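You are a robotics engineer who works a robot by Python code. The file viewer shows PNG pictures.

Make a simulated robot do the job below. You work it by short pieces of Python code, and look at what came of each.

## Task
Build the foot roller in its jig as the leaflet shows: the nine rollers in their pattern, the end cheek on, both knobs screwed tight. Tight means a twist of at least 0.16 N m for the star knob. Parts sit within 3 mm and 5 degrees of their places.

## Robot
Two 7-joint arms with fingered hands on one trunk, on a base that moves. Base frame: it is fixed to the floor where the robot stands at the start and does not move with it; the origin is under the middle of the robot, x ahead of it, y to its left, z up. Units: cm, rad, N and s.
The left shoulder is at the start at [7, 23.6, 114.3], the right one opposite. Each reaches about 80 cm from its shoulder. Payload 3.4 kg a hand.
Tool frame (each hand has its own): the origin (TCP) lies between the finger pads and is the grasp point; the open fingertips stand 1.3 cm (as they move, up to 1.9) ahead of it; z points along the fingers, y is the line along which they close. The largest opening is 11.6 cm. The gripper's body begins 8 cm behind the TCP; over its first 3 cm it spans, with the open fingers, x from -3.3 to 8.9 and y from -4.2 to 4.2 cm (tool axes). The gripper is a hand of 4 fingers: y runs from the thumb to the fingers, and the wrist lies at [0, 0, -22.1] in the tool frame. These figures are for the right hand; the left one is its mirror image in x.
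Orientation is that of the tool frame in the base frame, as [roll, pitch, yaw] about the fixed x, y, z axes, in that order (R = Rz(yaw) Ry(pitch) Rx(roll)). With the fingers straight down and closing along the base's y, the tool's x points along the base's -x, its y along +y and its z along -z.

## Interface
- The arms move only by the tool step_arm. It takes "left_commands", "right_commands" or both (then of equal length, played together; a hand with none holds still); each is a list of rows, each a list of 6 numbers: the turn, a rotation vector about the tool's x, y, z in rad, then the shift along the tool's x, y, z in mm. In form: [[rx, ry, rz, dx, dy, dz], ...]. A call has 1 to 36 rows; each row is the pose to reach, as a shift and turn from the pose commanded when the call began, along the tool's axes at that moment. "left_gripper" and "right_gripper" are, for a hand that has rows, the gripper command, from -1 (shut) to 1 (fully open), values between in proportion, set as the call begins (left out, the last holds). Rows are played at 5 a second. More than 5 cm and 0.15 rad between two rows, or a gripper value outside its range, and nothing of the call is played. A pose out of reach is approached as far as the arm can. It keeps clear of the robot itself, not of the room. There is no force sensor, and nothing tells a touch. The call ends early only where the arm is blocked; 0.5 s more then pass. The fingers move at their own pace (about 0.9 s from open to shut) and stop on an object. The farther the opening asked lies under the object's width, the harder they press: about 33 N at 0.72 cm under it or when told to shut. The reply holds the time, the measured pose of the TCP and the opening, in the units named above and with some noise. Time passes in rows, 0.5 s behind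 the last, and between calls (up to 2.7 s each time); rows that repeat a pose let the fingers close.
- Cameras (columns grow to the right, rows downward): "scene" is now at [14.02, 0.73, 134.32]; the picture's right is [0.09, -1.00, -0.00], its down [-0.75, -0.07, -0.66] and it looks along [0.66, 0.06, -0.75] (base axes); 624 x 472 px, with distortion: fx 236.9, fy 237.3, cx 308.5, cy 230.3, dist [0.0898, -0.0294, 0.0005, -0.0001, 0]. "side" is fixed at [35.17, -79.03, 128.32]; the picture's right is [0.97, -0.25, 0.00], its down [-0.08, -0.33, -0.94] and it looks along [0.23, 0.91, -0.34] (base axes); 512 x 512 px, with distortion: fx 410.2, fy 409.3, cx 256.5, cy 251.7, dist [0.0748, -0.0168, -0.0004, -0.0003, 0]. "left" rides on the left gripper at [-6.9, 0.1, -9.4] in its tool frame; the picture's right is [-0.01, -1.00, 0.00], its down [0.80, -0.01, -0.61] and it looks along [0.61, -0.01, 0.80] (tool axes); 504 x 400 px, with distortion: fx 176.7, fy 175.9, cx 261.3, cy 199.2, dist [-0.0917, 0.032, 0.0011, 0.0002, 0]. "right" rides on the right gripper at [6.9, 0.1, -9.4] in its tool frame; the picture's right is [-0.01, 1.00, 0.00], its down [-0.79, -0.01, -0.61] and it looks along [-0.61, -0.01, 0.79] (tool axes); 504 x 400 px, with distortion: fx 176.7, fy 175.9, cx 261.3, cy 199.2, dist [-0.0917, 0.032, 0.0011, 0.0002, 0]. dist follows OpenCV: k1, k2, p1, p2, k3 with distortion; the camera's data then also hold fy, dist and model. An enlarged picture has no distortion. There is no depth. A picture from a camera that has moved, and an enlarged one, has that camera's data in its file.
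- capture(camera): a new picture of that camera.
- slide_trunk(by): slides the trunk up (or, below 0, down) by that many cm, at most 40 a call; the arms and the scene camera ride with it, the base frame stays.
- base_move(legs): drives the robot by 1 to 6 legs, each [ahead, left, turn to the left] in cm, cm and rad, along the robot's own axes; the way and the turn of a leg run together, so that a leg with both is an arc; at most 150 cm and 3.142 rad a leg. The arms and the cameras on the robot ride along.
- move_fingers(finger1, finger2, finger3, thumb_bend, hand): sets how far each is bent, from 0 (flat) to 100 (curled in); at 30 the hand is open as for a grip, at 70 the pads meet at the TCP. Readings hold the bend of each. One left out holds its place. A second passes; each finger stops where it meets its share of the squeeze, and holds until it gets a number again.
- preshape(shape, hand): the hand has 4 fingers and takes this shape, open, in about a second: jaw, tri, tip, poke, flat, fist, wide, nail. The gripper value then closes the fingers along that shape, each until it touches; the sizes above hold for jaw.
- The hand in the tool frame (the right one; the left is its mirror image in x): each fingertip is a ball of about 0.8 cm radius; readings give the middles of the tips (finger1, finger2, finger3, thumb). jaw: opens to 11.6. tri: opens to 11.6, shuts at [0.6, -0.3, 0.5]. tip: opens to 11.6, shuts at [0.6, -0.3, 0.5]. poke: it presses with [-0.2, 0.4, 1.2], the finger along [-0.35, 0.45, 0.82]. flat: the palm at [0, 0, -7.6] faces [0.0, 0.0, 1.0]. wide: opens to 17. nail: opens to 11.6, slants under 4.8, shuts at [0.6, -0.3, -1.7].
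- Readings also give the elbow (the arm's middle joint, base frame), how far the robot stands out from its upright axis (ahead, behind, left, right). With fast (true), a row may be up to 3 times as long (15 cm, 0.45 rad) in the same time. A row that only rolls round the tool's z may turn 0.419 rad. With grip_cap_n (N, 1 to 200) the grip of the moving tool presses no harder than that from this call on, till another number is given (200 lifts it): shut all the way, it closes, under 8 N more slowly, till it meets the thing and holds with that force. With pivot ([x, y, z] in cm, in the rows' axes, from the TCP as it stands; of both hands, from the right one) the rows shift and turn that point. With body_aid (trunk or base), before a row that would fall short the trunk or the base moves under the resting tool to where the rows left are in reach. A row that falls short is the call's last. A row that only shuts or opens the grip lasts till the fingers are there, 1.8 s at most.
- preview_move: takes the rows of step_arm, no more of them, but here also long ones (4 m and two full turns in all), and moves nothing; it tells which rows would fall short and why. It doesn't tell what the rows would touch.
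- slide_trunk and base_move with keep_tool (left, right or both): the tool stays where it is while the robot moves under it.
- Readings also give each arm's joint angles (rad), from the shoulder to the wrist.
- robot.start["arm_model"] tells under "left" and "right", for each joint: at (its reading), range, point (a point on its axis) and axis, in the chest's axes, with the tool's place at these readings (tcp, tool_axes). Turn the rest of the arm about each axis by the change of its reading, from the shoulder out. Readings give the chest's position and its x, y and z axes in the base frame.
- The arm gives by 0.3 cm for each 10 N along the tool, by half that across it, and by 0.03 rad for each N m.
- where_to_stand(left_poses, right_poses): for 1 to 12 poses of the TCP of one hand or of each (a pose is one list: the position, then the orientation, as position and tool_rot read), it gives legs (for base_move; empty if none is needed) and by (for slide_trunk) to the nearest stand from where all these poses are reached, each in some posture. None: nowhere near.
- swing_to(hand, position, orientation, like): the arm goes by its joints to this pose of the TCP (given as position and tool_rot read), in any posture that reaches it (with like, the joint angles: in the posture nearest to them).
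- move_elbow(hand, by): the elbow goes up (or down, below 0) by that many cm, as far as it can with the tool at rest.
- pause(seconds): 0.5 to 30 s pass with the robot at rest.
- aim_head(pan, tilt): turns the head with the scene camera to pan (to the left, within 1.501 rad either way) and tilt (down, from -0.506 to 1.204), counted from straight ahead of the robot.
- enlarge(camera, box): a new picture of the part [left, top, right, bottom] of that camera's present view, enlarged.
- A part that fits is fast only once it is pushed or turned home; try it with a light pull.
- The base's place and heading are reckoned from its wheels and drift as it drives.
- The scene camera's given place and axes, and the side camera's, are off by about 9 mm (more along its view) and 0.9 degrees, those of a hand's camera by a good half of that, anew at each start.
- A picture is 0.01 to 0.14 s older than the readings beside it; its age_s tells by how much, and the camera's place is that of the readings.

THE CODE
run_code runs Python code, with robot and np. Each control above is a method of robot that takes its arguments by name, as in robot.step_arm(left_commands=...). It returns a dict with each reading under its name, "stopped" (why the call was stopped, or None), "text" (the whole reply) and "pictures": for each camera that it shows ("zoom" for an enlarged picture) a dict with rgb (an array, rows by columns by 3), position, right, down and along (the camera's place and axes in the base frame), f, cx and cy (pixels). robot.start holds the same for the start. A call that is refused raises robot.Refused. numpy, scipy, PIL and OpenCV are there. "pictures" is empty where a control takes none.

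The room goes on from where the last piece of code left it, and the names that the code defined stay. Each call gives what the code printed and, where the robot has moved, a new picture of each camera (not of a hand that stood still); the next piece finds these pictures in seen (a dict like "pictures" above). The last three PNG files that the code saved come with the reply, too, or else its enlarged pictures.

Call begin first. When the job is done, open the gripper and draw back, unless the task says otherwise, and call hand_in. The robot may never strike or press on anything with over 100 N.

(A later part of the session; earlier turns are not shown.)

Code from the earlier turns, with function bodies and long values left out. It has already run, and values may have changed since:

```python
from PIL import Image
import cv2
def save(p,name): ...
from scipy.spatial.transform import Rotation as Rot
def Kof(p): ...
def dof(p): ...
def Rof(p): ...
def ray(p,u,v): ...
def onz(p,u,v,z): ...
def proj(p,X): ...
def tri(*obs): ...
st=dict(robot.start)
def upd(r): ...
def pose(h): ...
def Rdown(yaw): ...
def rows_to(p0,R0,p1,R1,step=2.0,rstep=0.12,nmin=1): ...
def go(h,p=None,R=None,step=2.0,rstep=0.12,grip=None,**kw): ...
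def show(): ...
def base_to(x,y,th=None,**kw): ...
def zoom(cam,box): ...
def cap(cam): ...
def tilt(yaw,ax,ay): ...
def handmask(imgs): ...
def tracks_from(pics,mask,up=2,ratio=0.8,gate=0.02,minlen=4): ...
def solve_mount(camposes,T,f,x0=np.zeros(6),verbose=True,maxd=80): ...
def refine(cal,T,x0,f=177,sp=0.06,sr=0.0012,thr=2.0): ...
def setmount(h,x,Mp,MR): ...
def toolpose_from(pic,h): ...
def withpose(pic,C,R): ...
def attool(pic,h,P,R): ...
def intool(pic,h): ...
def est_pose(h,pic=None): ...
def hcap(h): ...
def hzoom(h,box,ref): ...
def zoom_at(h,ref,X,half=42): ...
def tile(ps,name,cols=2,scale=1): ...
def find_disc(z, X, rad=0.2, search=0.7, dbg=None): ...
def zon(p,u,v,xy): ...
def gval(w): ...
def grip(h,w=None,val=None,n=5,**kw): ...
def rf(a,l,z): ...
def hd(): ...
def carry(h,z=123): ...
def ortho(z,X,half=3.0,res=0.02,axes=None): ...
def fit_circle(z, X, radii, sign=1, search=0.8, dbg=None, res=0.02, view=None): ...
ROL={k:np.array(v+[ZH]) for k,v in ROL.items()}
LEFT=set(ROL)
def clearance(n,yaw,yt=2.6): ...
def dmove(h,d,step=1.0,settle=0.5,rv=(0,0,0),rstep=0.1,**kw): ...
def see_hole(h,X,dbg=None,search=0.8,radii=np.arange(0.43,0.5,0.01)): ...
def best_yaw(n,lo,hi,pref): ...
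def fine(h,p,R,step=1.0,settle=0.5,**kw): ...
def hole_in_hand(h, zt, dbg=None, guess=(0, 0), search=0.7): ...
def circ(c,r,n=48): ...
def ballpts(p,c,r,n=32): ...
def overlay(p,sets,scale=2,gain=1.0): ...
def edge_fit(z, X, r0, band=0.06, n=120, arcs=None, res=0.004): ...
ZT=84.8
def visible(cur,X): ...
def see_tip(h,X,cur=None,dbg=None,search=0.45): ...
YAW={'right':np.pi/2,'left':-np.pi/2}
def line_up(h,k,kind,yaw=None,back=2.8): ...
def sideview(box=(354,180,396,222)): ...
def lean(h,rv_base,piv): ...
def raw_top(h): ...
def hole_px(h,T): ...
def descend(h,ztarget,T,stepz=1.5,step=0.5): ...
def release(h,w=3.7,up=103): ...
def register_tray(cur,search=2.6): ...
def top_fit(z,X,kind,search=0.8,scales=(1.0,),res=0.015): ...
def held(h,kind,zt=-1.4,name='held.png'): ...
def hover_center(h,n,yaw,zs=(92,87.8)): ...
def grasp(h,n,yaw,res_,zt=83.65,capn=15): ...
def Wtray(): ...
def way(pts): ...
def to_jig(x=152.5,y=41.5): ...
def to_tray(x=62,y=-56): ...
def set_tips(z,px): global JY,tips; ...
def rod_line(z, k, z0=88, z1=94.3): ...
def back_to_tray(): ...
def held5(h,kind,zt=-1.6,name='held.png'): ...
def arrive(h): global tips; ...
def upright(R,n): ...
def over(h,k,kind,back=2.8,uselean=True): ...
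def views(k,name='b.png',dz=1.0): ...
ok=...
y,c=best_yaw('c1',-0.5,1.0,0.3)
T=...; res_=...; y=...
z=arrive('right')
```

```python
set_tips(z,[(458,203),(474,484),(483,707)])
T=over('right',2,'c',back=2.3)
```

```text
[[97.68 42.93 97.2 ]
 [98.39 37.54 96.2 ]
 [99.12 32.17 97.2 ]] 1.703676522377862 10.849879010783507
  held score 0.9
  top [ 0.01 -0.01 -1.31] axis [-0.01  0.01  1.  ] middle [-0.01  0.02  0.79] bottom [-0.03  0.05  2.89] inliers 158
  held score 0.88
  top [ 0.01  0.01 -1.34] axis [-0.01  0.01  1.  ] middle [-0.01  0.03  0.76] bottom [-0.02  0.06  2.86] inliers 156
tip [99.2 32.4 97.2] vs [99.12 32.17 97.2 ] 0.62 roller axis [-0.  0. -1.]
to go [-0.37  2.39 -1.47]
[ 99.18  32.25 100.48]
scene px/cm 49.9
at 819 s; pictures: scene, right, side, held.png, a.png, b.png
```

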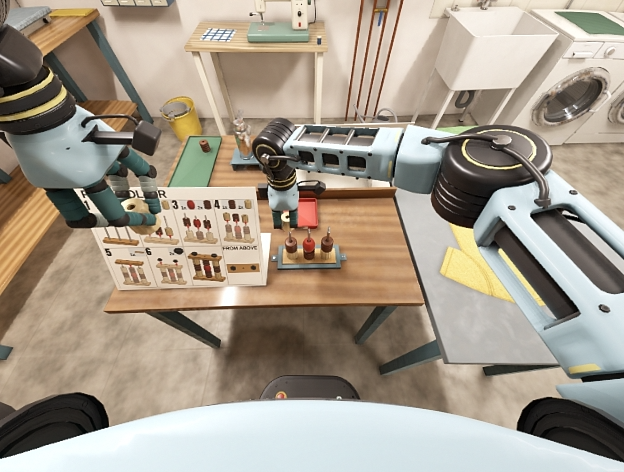

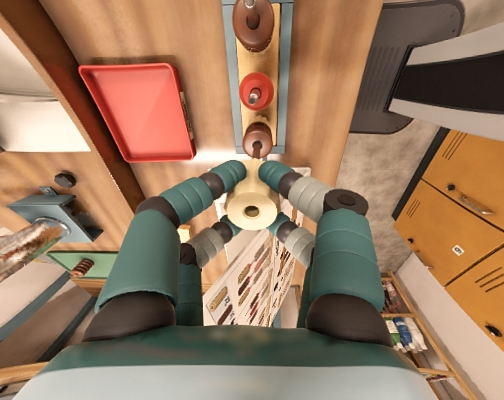

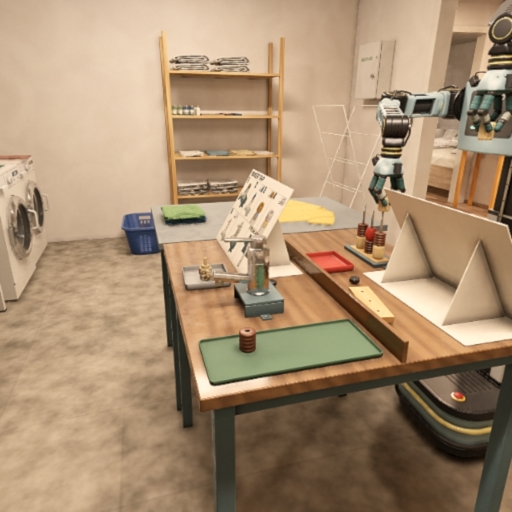

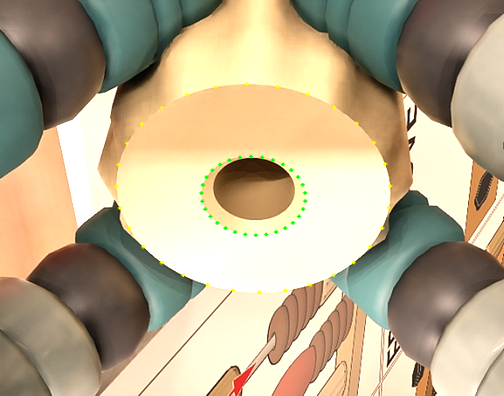

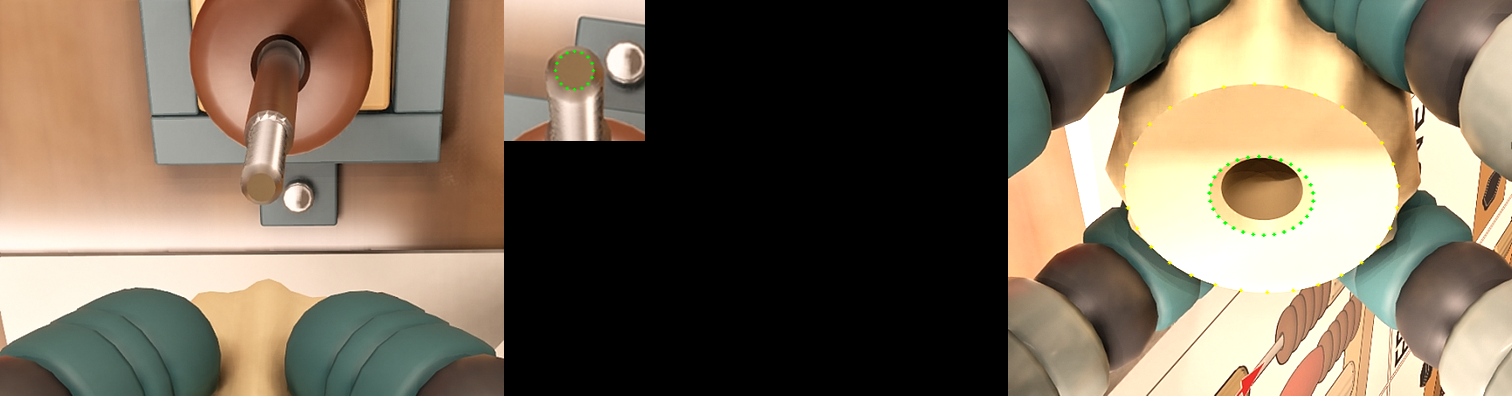

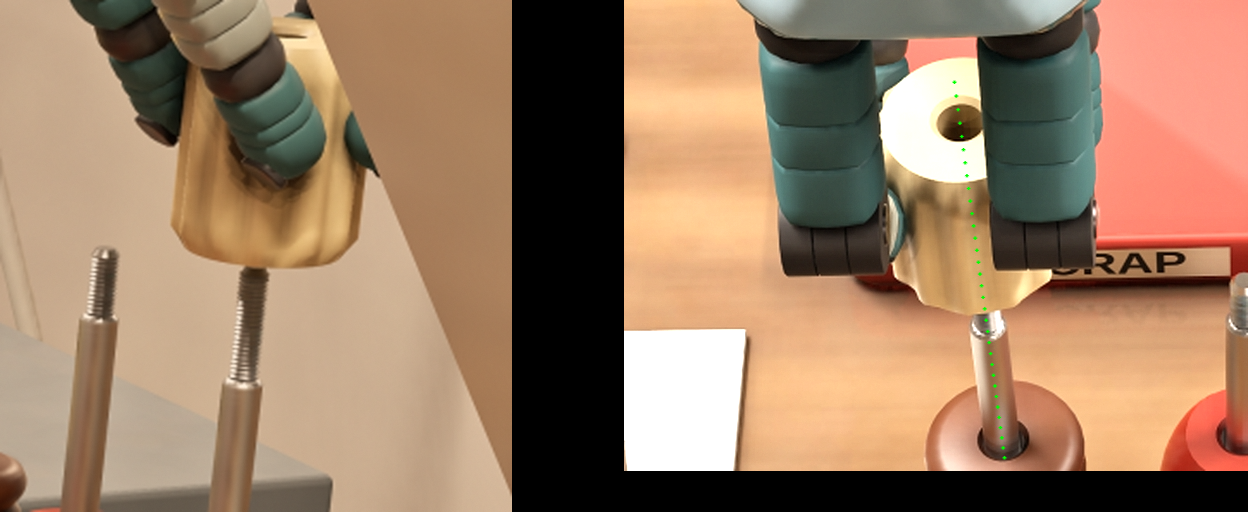

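```python
def jig(dx,dy,dz=0): return [dx*np.sin(JY)+dy*np.cos(JY),-dx*np.cos(JY)+dy*np.sin(JY),dz]
r=dmove('right',jig(-0.12,0),settle=0)
ok=descend('right',93.8,T); print(ok)
if ok:
    r=release('right',up=104)
    r=go('right',[102,43,118],Rdown(YAW['right']),step=2.5); r=go('right',rf(36,-25,122),Rdown(YAW['right']),step=3)
    r=go('left',[102,41,120],Rdown(YAW['left']),step=2.5)
    T=over('left',0,'c')
show()
```

```text
z 99.08 [98.99 32.31] short 0.05 hole shift [-0.01  0.01] 0.81
z 97.53 [99.07 32.31] short -0.05 hole shift [-0.    0.02] 0.81
z 96.05 [98.97 32.37] short 0.02 hole shift [-0.01  0.01] 0.8
z 94.59 [98.93 32.42] short 0.05 hole shift [-0.01  0.03] 0.62
z 93.75 [98.92 32.44] short -0.05 hole shift [-0.    0.04] 0.61
True
  held score 0.9
  top [-0.02  0.09 -1.16] axis [ 0.03 -0.    1.  ] middle [0.04 0.08 0.94] bottom [0.09 0.07 3.04] inliers 163
  held score 0.86
  top [-0.03  0.08 -1.17] axis [ 0.03 -0.01  1.  ] middle [0.03 0.06 0.93] bottom [0.09 0.05 3.03] inliers 162
tip [97.67 43.04 97.2 ] vs [97.68 42.93 97.2 ] 0.69 roller axis [ 0.    0.01 -1.  ]
to go [-0.41  2.86 -1.4 ]
[ 97.65  43.05 100.76]
scene px/cm 49.8
clock 850.3
left_position [97.67, 43.04, 100.83]
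left_tool_rot [3.14, 0.035, -1.443]
left_grip_width 0.75
left_joint angles [1.51, 0.058, -1.677, 1.197, -1.576, 1.412, -1.981]
left_elbow [116.15, 17.6, 126.85]
right_position [109.08, 64.87, 121.83]
right_tool_rot [3.137, 0.0, 1.702]
right_grip_width 3.64
right_joint angles [1.998, 1.196, -1.504, 2.145, -1.175, 1.869, 0.991]
right_elbow [124.09, 89.42, 134.65]
robot x, y, heading [147.35, 43.76, -3.034]
stands out [55.2, 26.3, 29.4, 54.7]
chest position [147.42, 43.77, 128.87]
trunk travel left (down, up) [-79.5, 14.5]
at 850 s; pictures: scene, right, left, side, held.png, a.png, b.png
```

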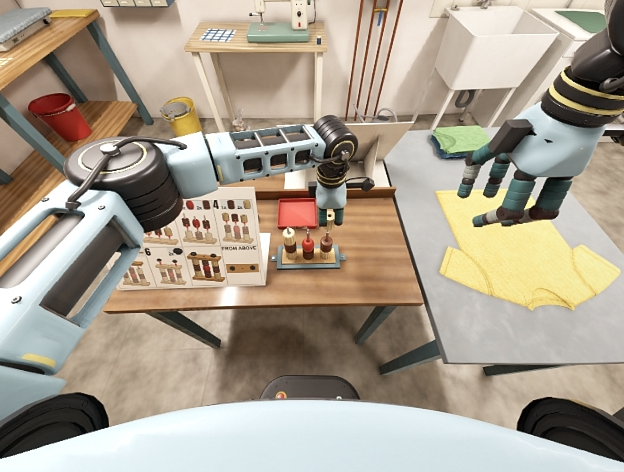

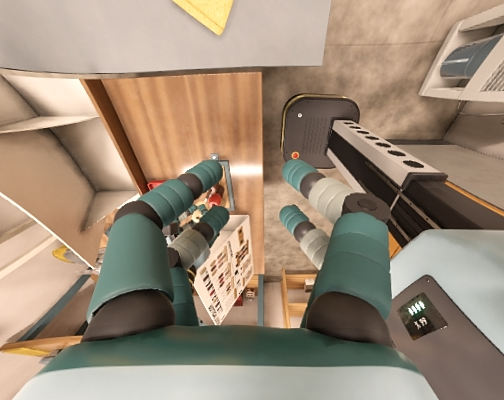

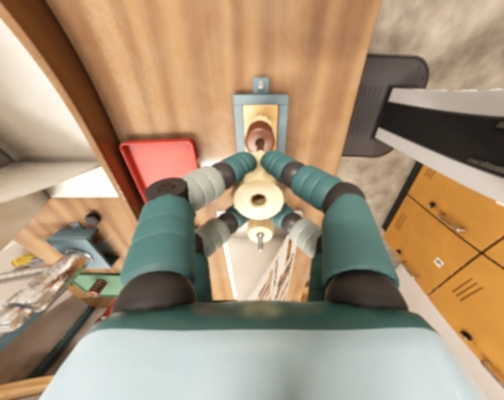

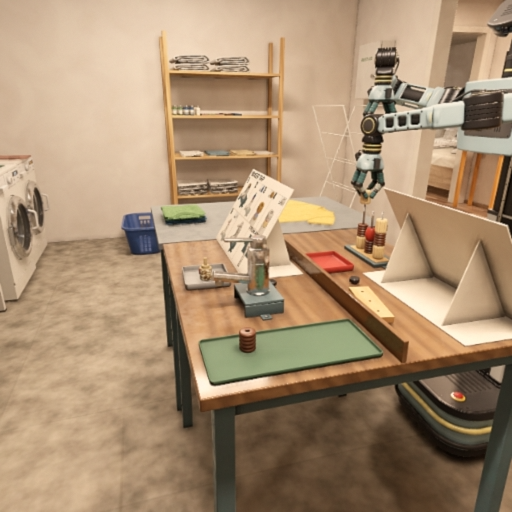

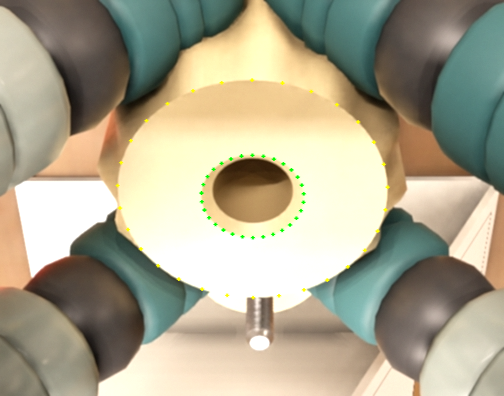

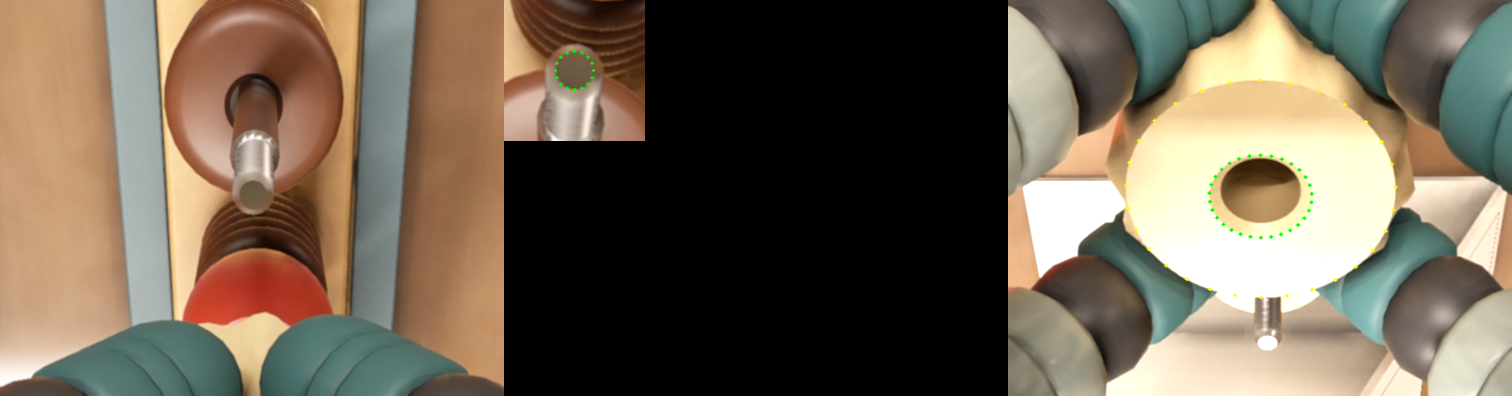

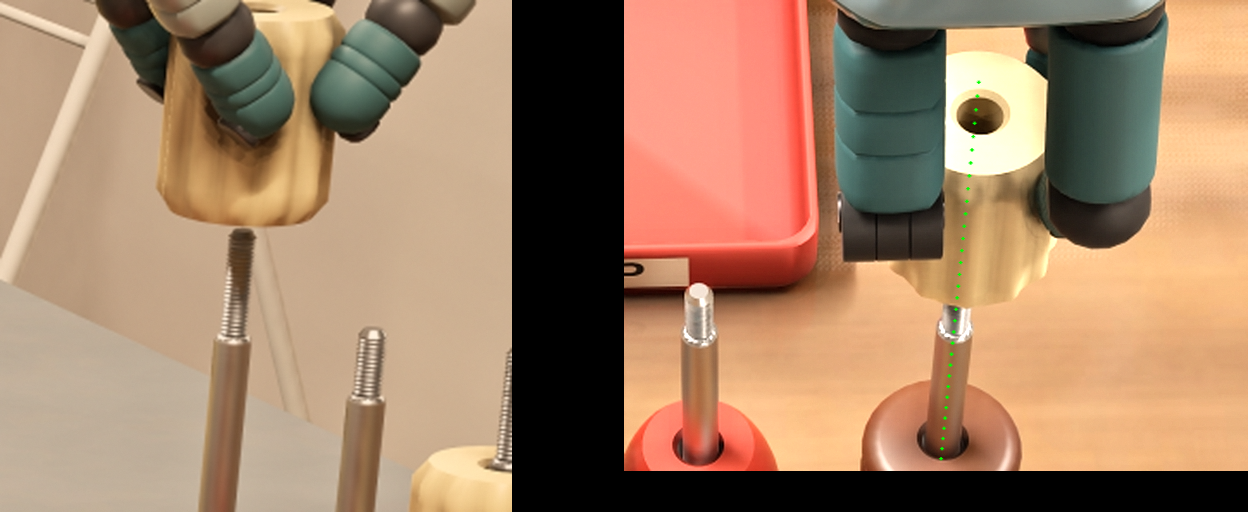

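```python
r=dmove('left',jig(0,-0.1),settle=0)
ok=descend('left',93.9,T); print(ok)
if ok:
    r=release('left',up=106)
    r=go('left',[101,42,120],Rdown(YAW['left']),step=2.5)
    carry('left'); carry('right')
    save(zoom('side',[335,195,420,280]),'c.png')
    r=to_tray(64,-54)
    r=go('left',rf(30,25,123),step=3)
    r=go('right',rf(42,-17,114),Rdown(hd()-np.pi/2),step=3); upd(robot.pause(seconds=0.5))
    cur=hcap('right'); save(cur,'a.png')
```

```text
z 99.13 [97.73 42.92] short -0.13 hole shift [-0.01 -0.03] 0.82
z 97.67 [97.81 42.9 ] short 0.05 hole shift [ 0.01 -0.  ] 0.82
z 96.19 [97.69 42.86] short 0.02 hole shift [ 0.01 -0.  ] 0.8
z 94.74 [97.76 42.94] short 0.04 hole shift [-0.01 -0.02] 0.67
z 93.93 [97.65 42.89] short 0.03 hole shift [-0.02 -0.02] 0.61
True
[66.43, -58.33, 1.651]
at 891 s; pictures: scene, right, left, side, c.png, a.png
```

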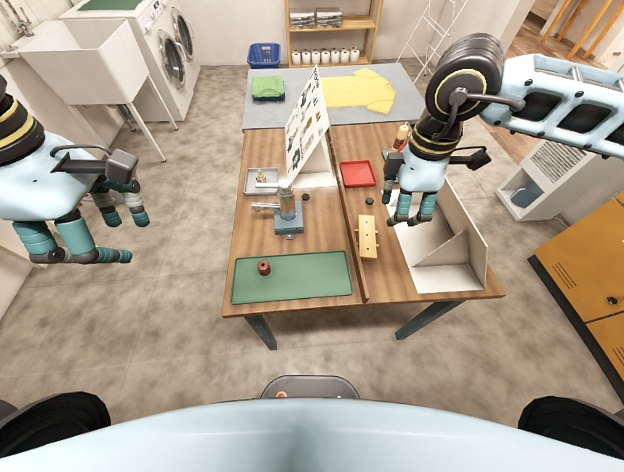

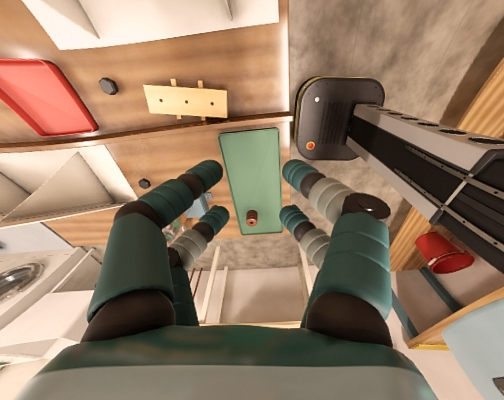

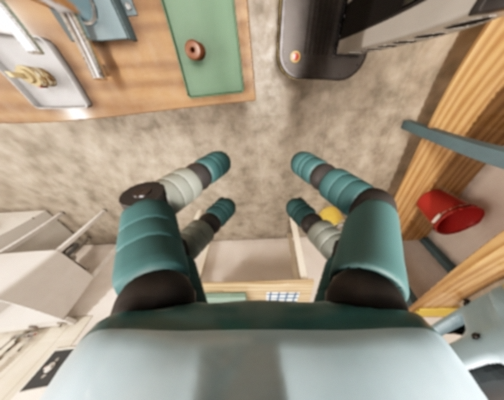

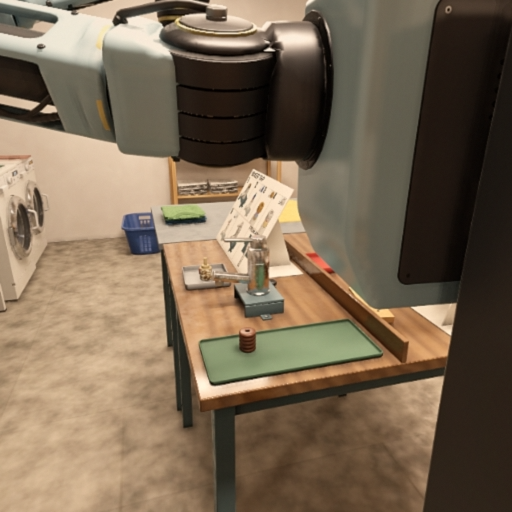

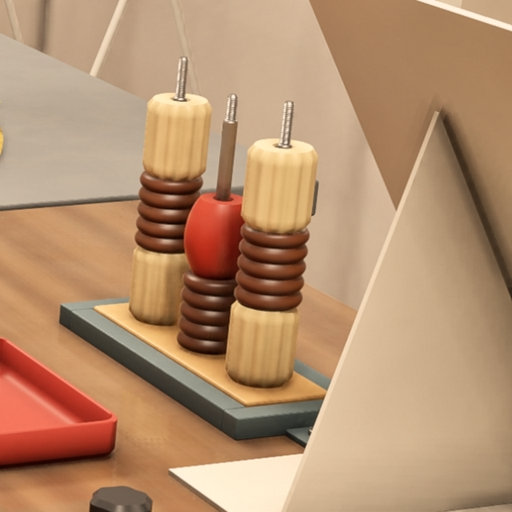

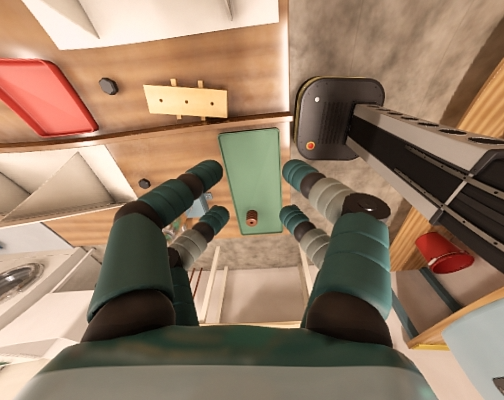

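```python
print('cheek holes',[onz(cur,u,v,82.6) for u,v in [(161,101),(186,102),(212,103)]],'knobs',onz(cur,108,86,82),onz(cur,144,183,82),'b3',onz(cur,251,220,ZT),ROL['b3'])
r=base_to(70,-50,hd())
r=go('right',[83,-6,108],Rdown(hd()),step=2.5); upd(robot.pause(seconds=0.5))
c1=hcap('right'); z1=hzoom('right',[170,20,340,160],c1); save(z1,'a.png'); show()
```

```text
cheek holes [array([80.91,  5.7 , 82.6 ]), array([80.92,  0.36, 82.6 ]), array([80.97, -5.14, 82.6 ])] knobs [83.15 16.43 82.  ] [59.39 16.43 82.  ] b3 [ 49.92 -14.56  84.8 ] [ 49.67 -12.52  84.68]
clock 897.2
left_position [42.9, -22.48, 122.98]
left_tool_rot [3.136, 0.0, -3.057]
left_grip_width 3.9
left_joint angles [1.918, 1.323, -1.293, 2.356, -1.059, 1.923, -2.0]
left_elbow [20.01, -38.74, 133.08]
right_position [83.01, -5.69, 107.71]
right_tool_rot [3.136, 0.006, 1.648]
right_grip_width 3.64
right_joint angles [1.658, 0.846, -1.649, 1.97, -1.524, 1.541, -0.449]
right_elbow [110.15, -19.47, 131.08]
robot x, y, heading [70.33, -50.16, 1.653]
stands out [52.8, 26.3, 56.1, 48.5]
chest position [70.37, -49.81, 129.3]
trunk travel left (down, up) [-80.0, 14.0]
at 897 s; pictures: scene, right, left, side, a.png
```

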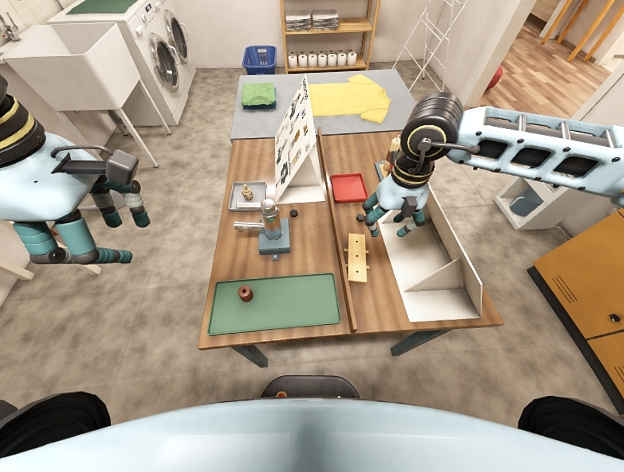

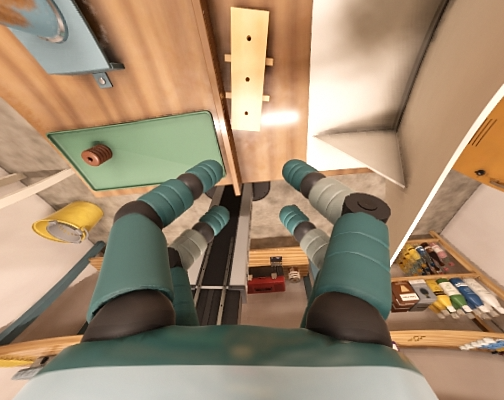

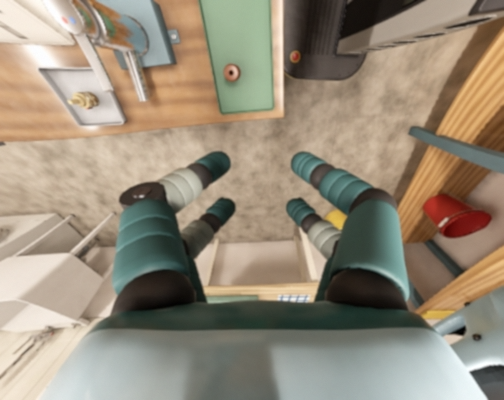

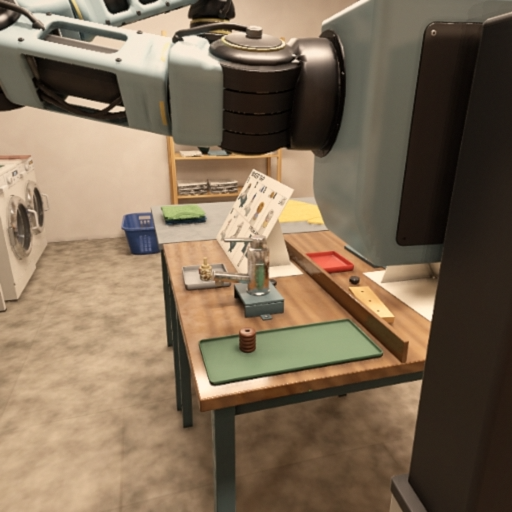

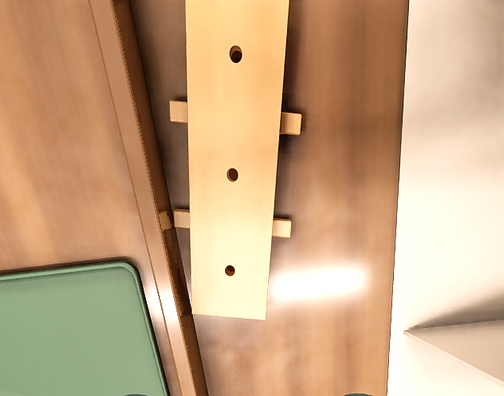

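```python
H=np.array([onz(z1,u,v,82.6) for u,v in [(236,54),(232.5,175),(230,270)]]); print(H)
obsH=[[],[],[]]; dbg=[]; shots=[]
for p in ([81,-4,100],[76,-3,97],[86,-2,97],[81,2,95],[81,-8,95]):
    r=go('right',p,Rdown(np.pi/2),step=1.5); upd(robot.pause(seconds=0.5)); cur=hcap('right')
    for k,X in enumerate(H):
        u,v=proj(cur,X)
        if 25<v<190 and (v<150 or abs(u-253)<25):
            z=zoom_at('right',cur,X); Pt,rr,s=fit_circle(z,X,np.arange(0.28,0.42,0.01),1,search=0.5,res=0.01,dbg=dbg,view=0.8); print(k,Pt,round(rr,3),round(s,2),end=' | ')
            if s>0.6: obsH[k].append((z,*proj(z,Pt)))
    print(); shots.append(hzoom('right',[150,10,370,200],cur))
tile(dbg,'b.png',cols=7); tile(shots[:4],'a.png')
for k in range(3): print(tri(*obsH[k]))
```

```text
[[81.19  5.6  82.6 ]
 [81.08  0.16 82.6 ]
 [80.98 -5.23 82.6 ]]
0 [81.12  5.5  82.6 ] 0.35 0.89 | 1 [81.02  0.07 82.6 ] 0.35 0.89 | 2 [80.94 -5.34 82.6 ] 0.35 0.92 | 
0 [81.09  5.58 82.6 ] 0.35 0.86 | 1 [81.    0.14 82.6 ] 0.35 0.87 | 
0 [81.11  5.57 82.6 ] 0.35 0.91 | 1 [81.01  0.14 82.6 ] 0.35 0.9 | 
0 [80.98  5.59 82.6 ] 0.35 0.89 | 1 [80.88  0.16 82.6 ] 0.35 0.91 | 2 [80.79 -5.25 82.6 ] 0.35 0.91 | 
1 [81.04  0.18 82.6 ] 0.36 0.86 | 2 [80.95 -5.24 82.6 ] 0.35 0.87 | 
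(array([81.07,  5.56, 82.5 ]), [0.07, 0.04, 0.02, 0.1])
(array([80.99,  0.14, 82.59]), [0.08, 0.01, 0.02, 0.12, 0.07])
(array([80.89, -5.29, 82.56]), [0.07, 0.11, 0.07])
at 909 s; pictures: scene, right, side, b.png, a.png
```

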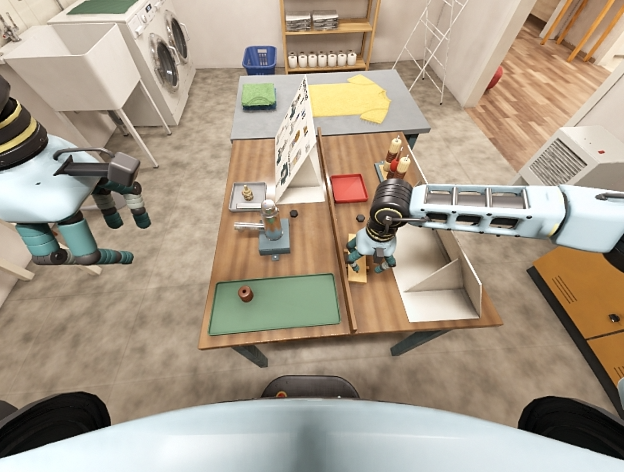

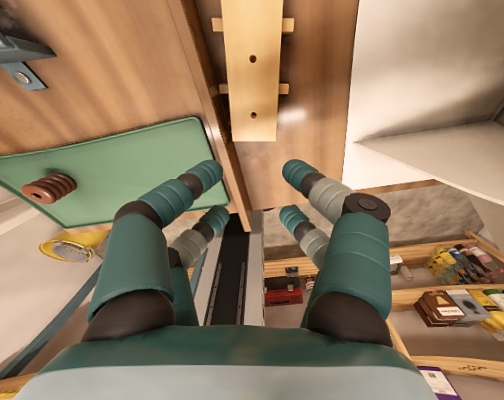

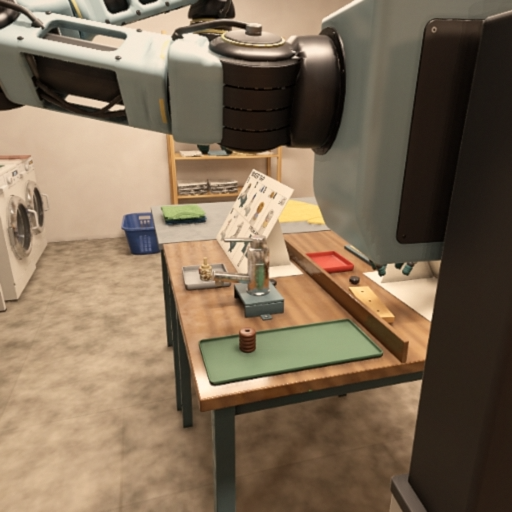

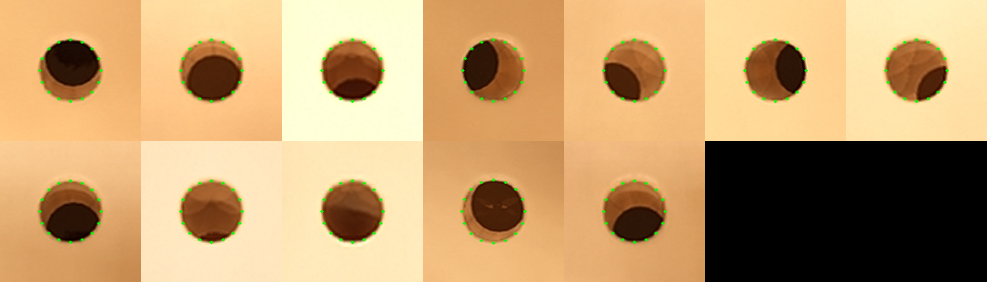

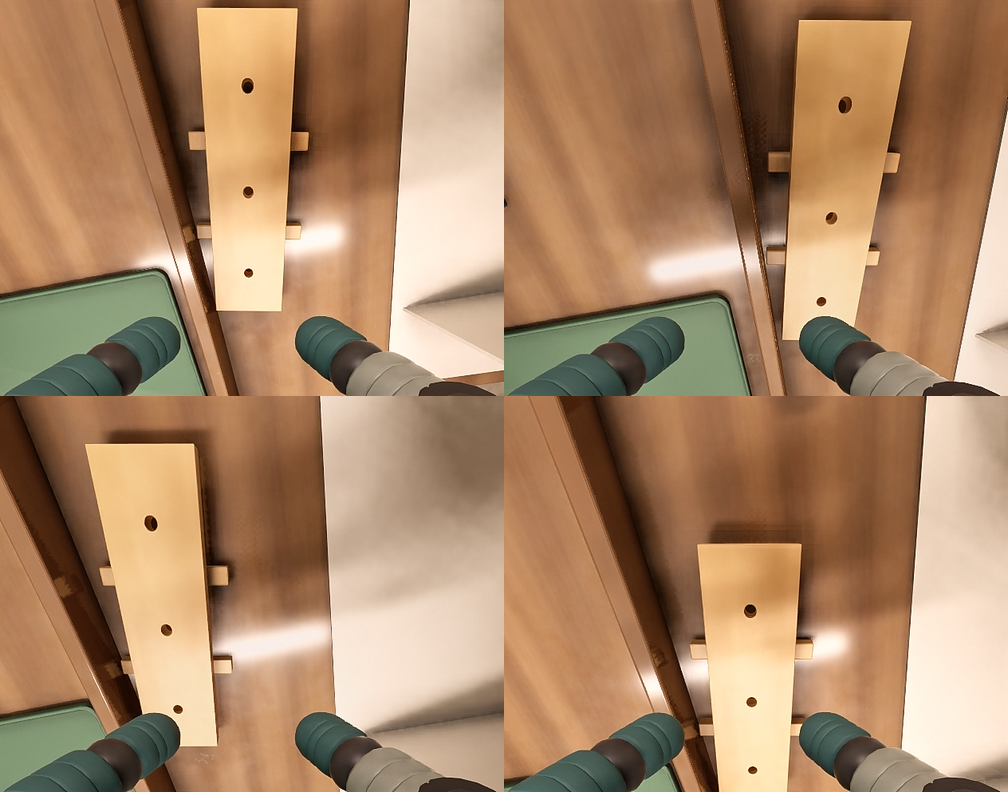

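```python
H=np.array([[81.08,5.56,82.6],[80.99,0.14,82.6],[80.89,-5.28,82.6]])
def plan(z,X,half=11,res=0.025):
    im,n=ortho(z,X,half,res); im=im[::-1].copy()
    for g in np.arange(np.ceil(X[0]-half),X[0]+half):
        u=int(round(n+(g-X[0])/res)); cv2.line(im,(u,0),(u,12 if g%5 else 2*n),(0,255,255),1)
        if g%2==0: cv2.putText(im,str(int(g)),(u-8,26),0,0.4,(0,255,255))
    for g in np.arange(np.ceil(X[1]-half),X[1]+half):
        v=int(round(n-(g-X[1])/res)); cv2.line(im,(0,v),(12 if g%5 else 2*n,v),(0,255,255),1)
        if g%2==0: cv2.putText(im,str(int(g)),(14,v+4),0,0.4,(0,255,255))
    return im
tile([plan(shots[1],[80,1,82.6]),plan(shots[0],[80,1,82.6])],'a.png')
print(shots[1]['position'],shots[0]['position'])
```

```text
[ 76.6    4.25 106.38] [ 81.71   2.93 109.5 ]
at 909 s; pictures: a.png
```

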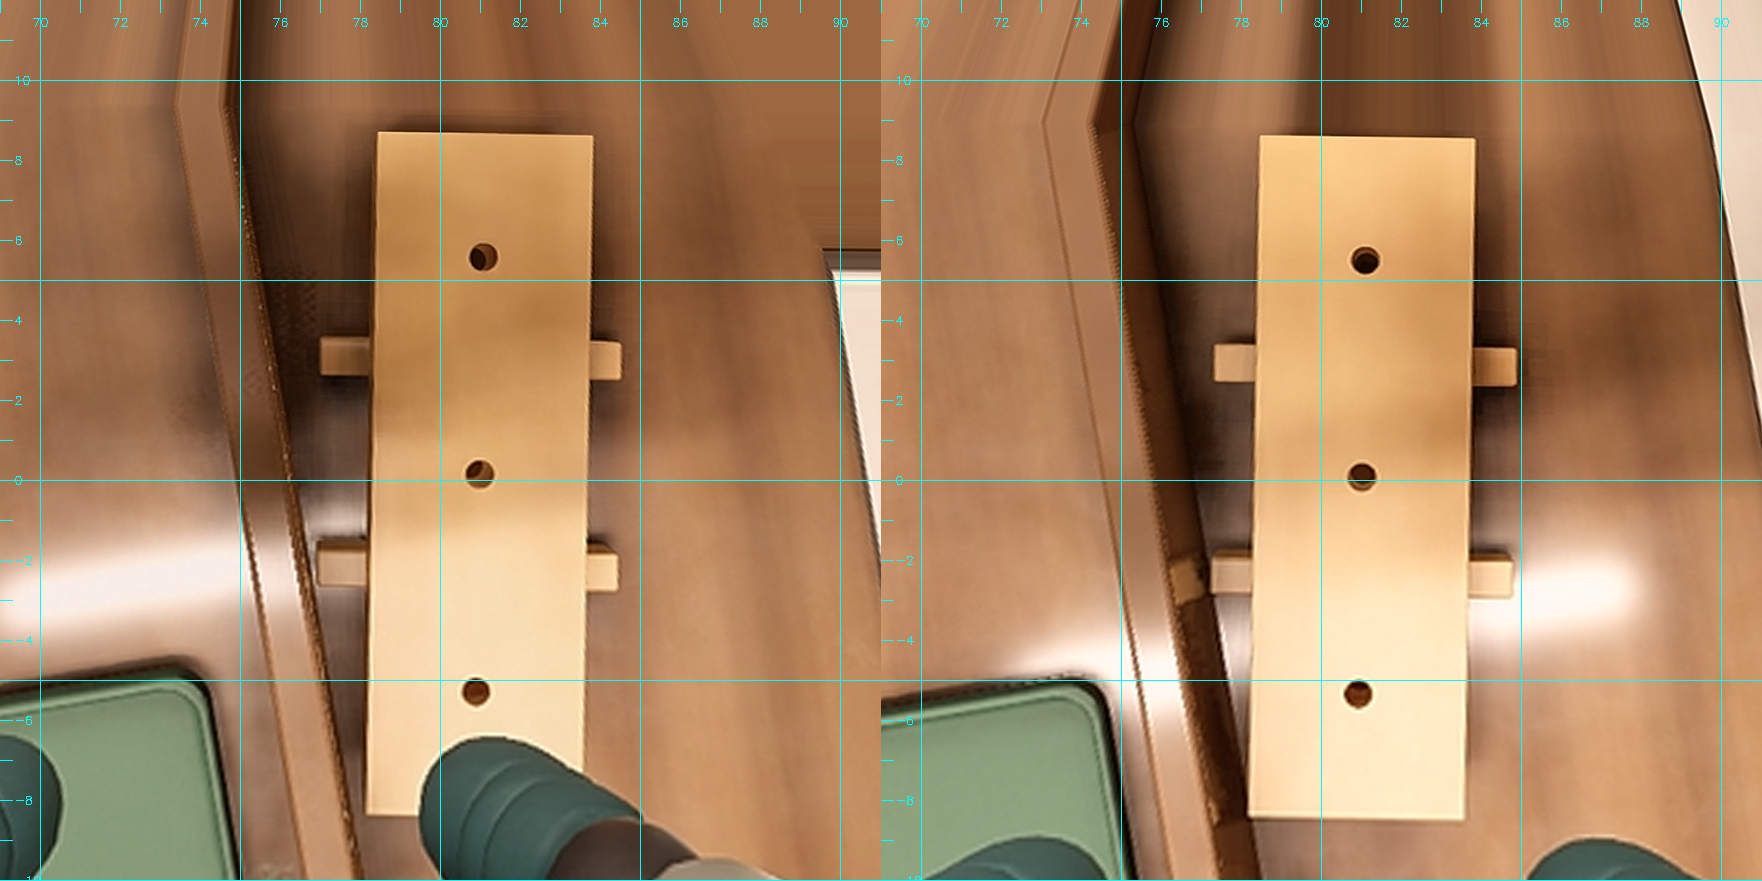

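```python
cy=np.arctan2(*(H[0]-H[2])[[1,0]]); print(cy)
r=go('right',[81.5,0.3,90],Rdown(cy),grip=gval(1.0),step=1.5); r=fine('right',[81.5,0.3,84.6],Rdown(cy),step=0.8); print(est_pose('right')[0],st['right_fingertips'],st['right_grip_width'])
def cheek_holes(h,Hg,cur=None,search=0.6,dbg=None,ks=(0,1,2)):
    if cur is None: cur=hcap(h)
    out={}
    for k in ks:
        u,v=proj(cur,Hg[k])
        if 22<v<310:
            z=zoom_at(h,cur,Hg[k]); Pt,rr,s=fit_circle(z,Hg[k],np.arange(0.33,0.375,0.005),0,search=search,res=0.01,dbg=dbg,view=0.8); out[k]=(Pt,round(rr,3),round(s,2))
    return out,cur
for i in range(5):
    r=dmove('right',[0,0,-0.25]); P,_=est_pose('right'); o,cur=cheek_holes('right',H,ks=(0,))
    print(P,np.array(st['right_fingertips'])[:,1:].ravel(),o)
    if P[2]<83.55: break
save(hzoom('right',[150,20,370,260],cur),'a.png')
```

```text
1.5532704461346485
[81.41  0.33 84.56] [[1.94, 1.26, 0.51], [-1.99, 1.24, 0.42], [-1.86, -1.3, 0.52], [1.9, -1.3, 0.4]] 0.97
[81.43  0.29 84.26] [ 1.26  0.51  1.24  0.42 -1.3   0.52 -1.3   0.4 ] {0: (array([81.06,  5.54, 82.6 ]), 0.355, 0.83)}
[81.27  0.33 84.09] [ 1.37  0.46  1.29  0.38 -1.35  0.35 -1.3   0.4 ] {0: (array([80.98,  5.57, 82.6 ]), 0.355, 0.82)}
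[81.26  0.34 84.11] [ 1.23  0.49  1.27  0.55 -1.28  0.49 -1.32  0.49] {0: (array([80.98,  5.58, 82.6 ]), 0.355, 0.83)}
[81.35  0.31 84.08] [ 1.3   0.39  1.24  0.38 -1.29  0.35 -1.25  0.35] {0: (array([81.06,  5.55, 82.6 ]), 0.355, 0.83)}
[81.34  0.35 84.  ] [ 1.33  0.49  1.4   0.41 -1.38  0.49 -1.35  0.47] {0: (array([81.08,  5.61, 82.6 ]), 0.35, 0.83)}
at 919 s; pictures: scene, right, side, a.png
```

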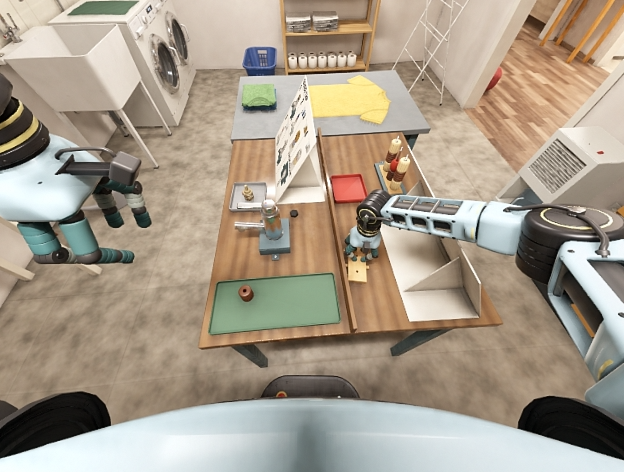

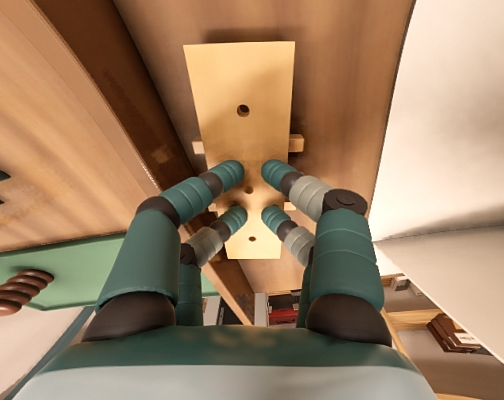

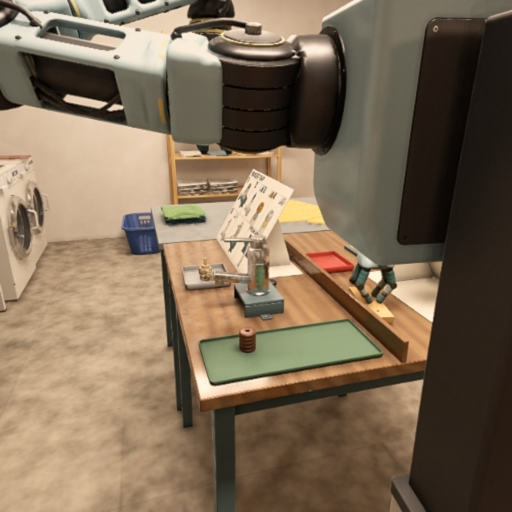

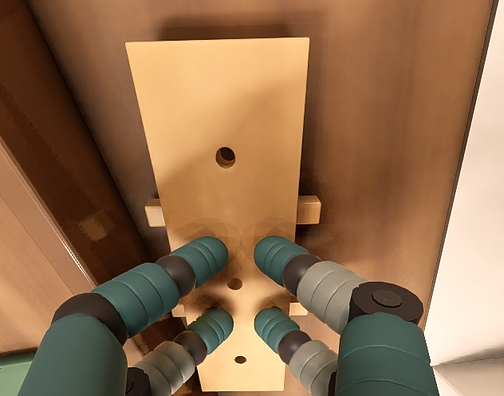

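```python
r=dmove('right',[0,0,0.48]); print(est_pose('right')[0])
r=dmove('right',[1.0,0.1,0],step=0.25); P,_=est_pose('right'); o,cur=cheek_holes('right',H+[0.8,0.1,0],search=1.0); print(P,o,st['right_fingertips'])
save(hzoom('right',[150,20,370,260],cur),'a.png')
```

```text
[81.36  0.35 84.06]
[82.31  0.42 84.12] {0: (array([81.13,  5.59, 82.6 ]), 0.355, 0.85), 1: (array([81.04,  0.09, 82.6 ]), 0.37, 0.59), 2: (array([80.94, -5.37, 82.6 ]), 0.355, 0.91)} [[1.83, 1.29, 0.56], [-1.88, 1.34, 0.34], [-1.88, -1.07, 0.4], [1.9, -1.26, 0.46]]
at 922 s; pictures: scene, right, side, a.png
```

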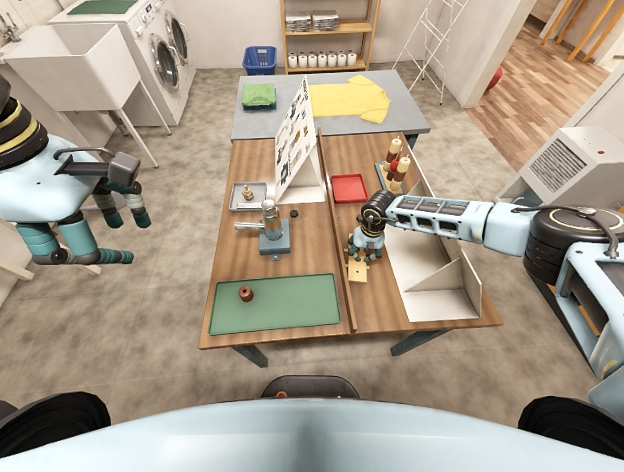

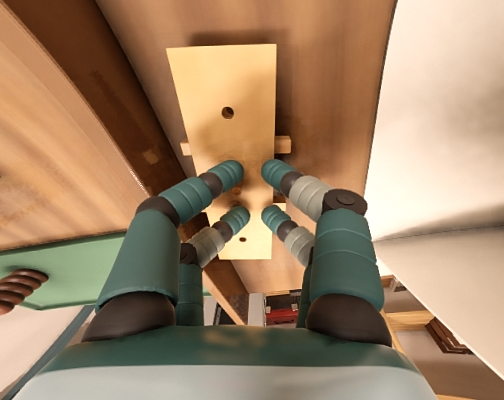

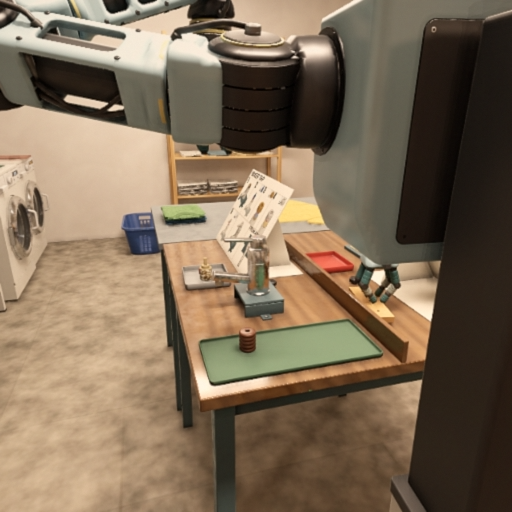

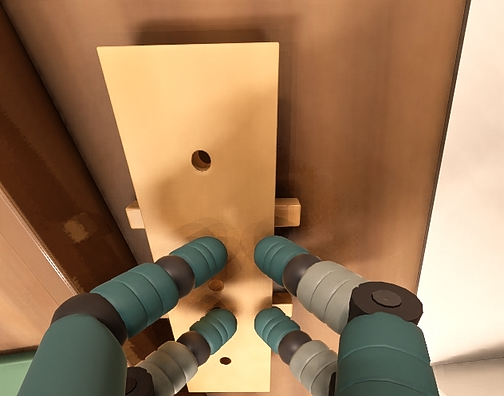

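```python
r=dmove('right',[0,0,7],step=1.5)
r=go('right',[74.2,0.5,91],Rdown(cy),grip=1.0,step=1.5); r=fine('right',[74.2,0.5,87.5],Rdown(cy)); P,R=est_pose('right')
print(P,[(P+R@np.array(t)).round(1) for t in st['right_fingertips']])
cur=hcap('right'); Image.fromarray(overlay(cur,[np.array([[*(P+R@np.array(t))[:2],82.6] for t in st['right_fingertips']])],scale=2)).save('a.png')
```

```text
[74.23  0.5  87.42] [array([80.9,  2.3, 86.9]), array([80.8, -1.6, 86.9]), array([67.6, -1.2, 86.9]), array([67.7,  2.5, 87. ])]
at 928 s; pictures: scene, right, side, a.png
```

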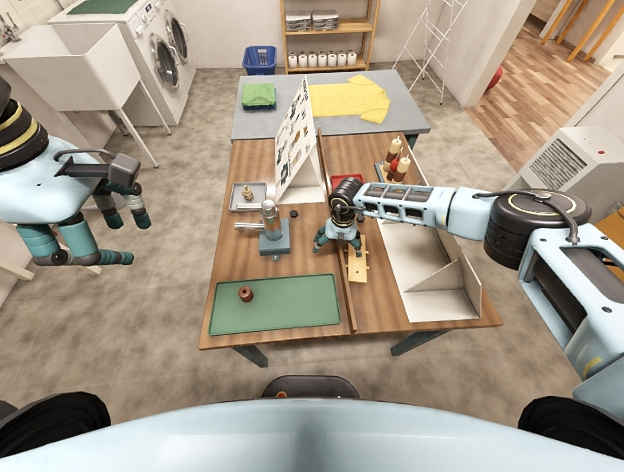

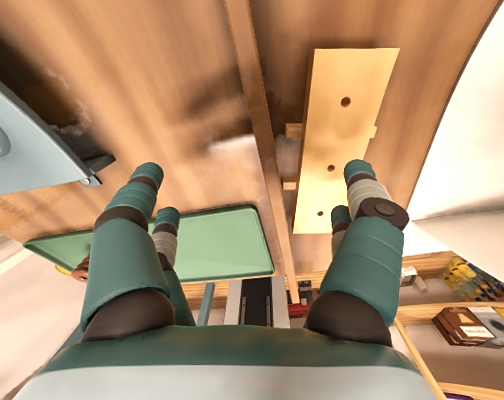

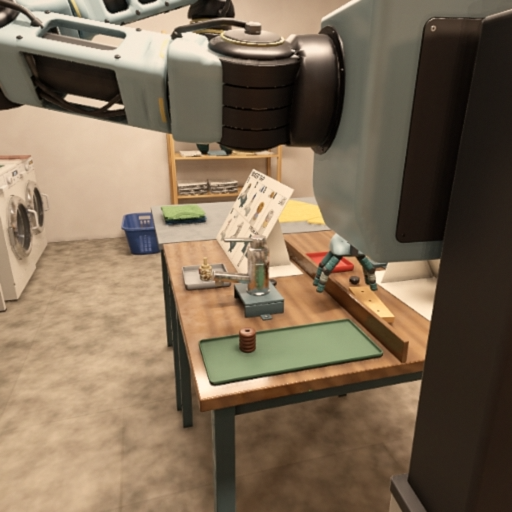

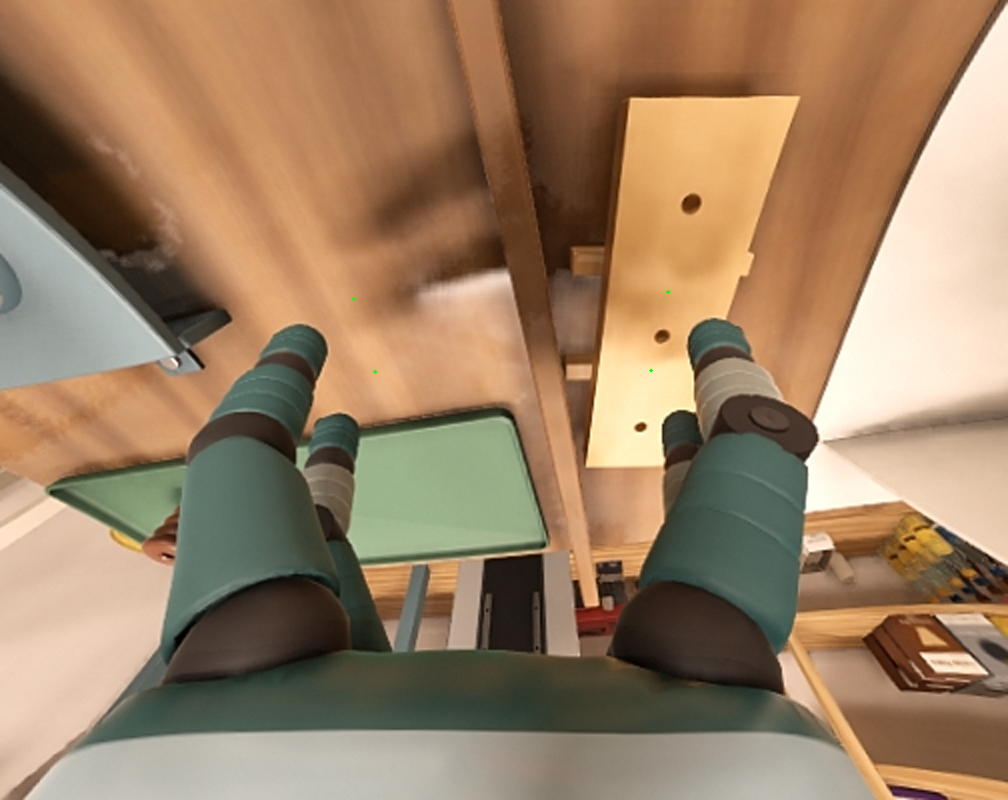

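```python
r=fine('right',[74.0,0.4,84.6],Rdown(cy),step=0.8); z0=est_pose('right')[0][2]; zc=z0
for i in range(7):
    r=dmove('right',[0,0,-0.2]); zc-=0.2; P,R=est_pose('right'); print(P,round(P[2]-zc,2),Rot.from_matrix(Rdown(cy).T@R).as_rotvec()*1000,np.array(st['right_fingertips'])[:2,1:].ravel())
    if P[2]-zc>0.2 or zc<83.55: break
r=dmove('right',[1.0,0.1,0],step=0.25); P,_=est_pose('right'); o,cur=cheek_holes('right',H+[0.5,0.05,0],search=0.8,ks=(0,)); print(P,o,st['right_fingertips'])
save(hzoom('right',[250,20,470,260],cur),'a.png')
```

```text
[73.86  0.51 84.51] -0.02 [1.7  1.83 2.68] [6.62 0.5  6.65 0.47]
[73.98  0.44 84.22] -0.11 [1.12 0.57 3.73] [6.62 0.5  6.65 0.47]
[73.94  0.39 84.13] 0.0 [0.62 0.58 4.16] [6.62 0.5  6.65 0.47]
[74.01  0.38 83.9 ] -0.03 [0.5  2.6  4.26] [6.62 0.5  6.65 0.47]
[73.98  0.39 83.77] 0.04 [-3.05  0.41  3.  ] [6.68 0.34 6.57 0.38]
[73.89  0.36 83.71] 0.18 [-8.04  1.82  2.82] [6.68 0.34 6.71 0.38]
[74.89  0.53 83.69] {0: (array([81.22,  5.67, 82.6 ]), 0.35, 0.84)} [[1.87, 6.66, 0.44], [-1.89, 6.7, 0.33], [-1.84, -6.62, 0.54], [1.84, -6.6, 0.39]]
at 938 s; pictures: scene, right, side, a.png
```

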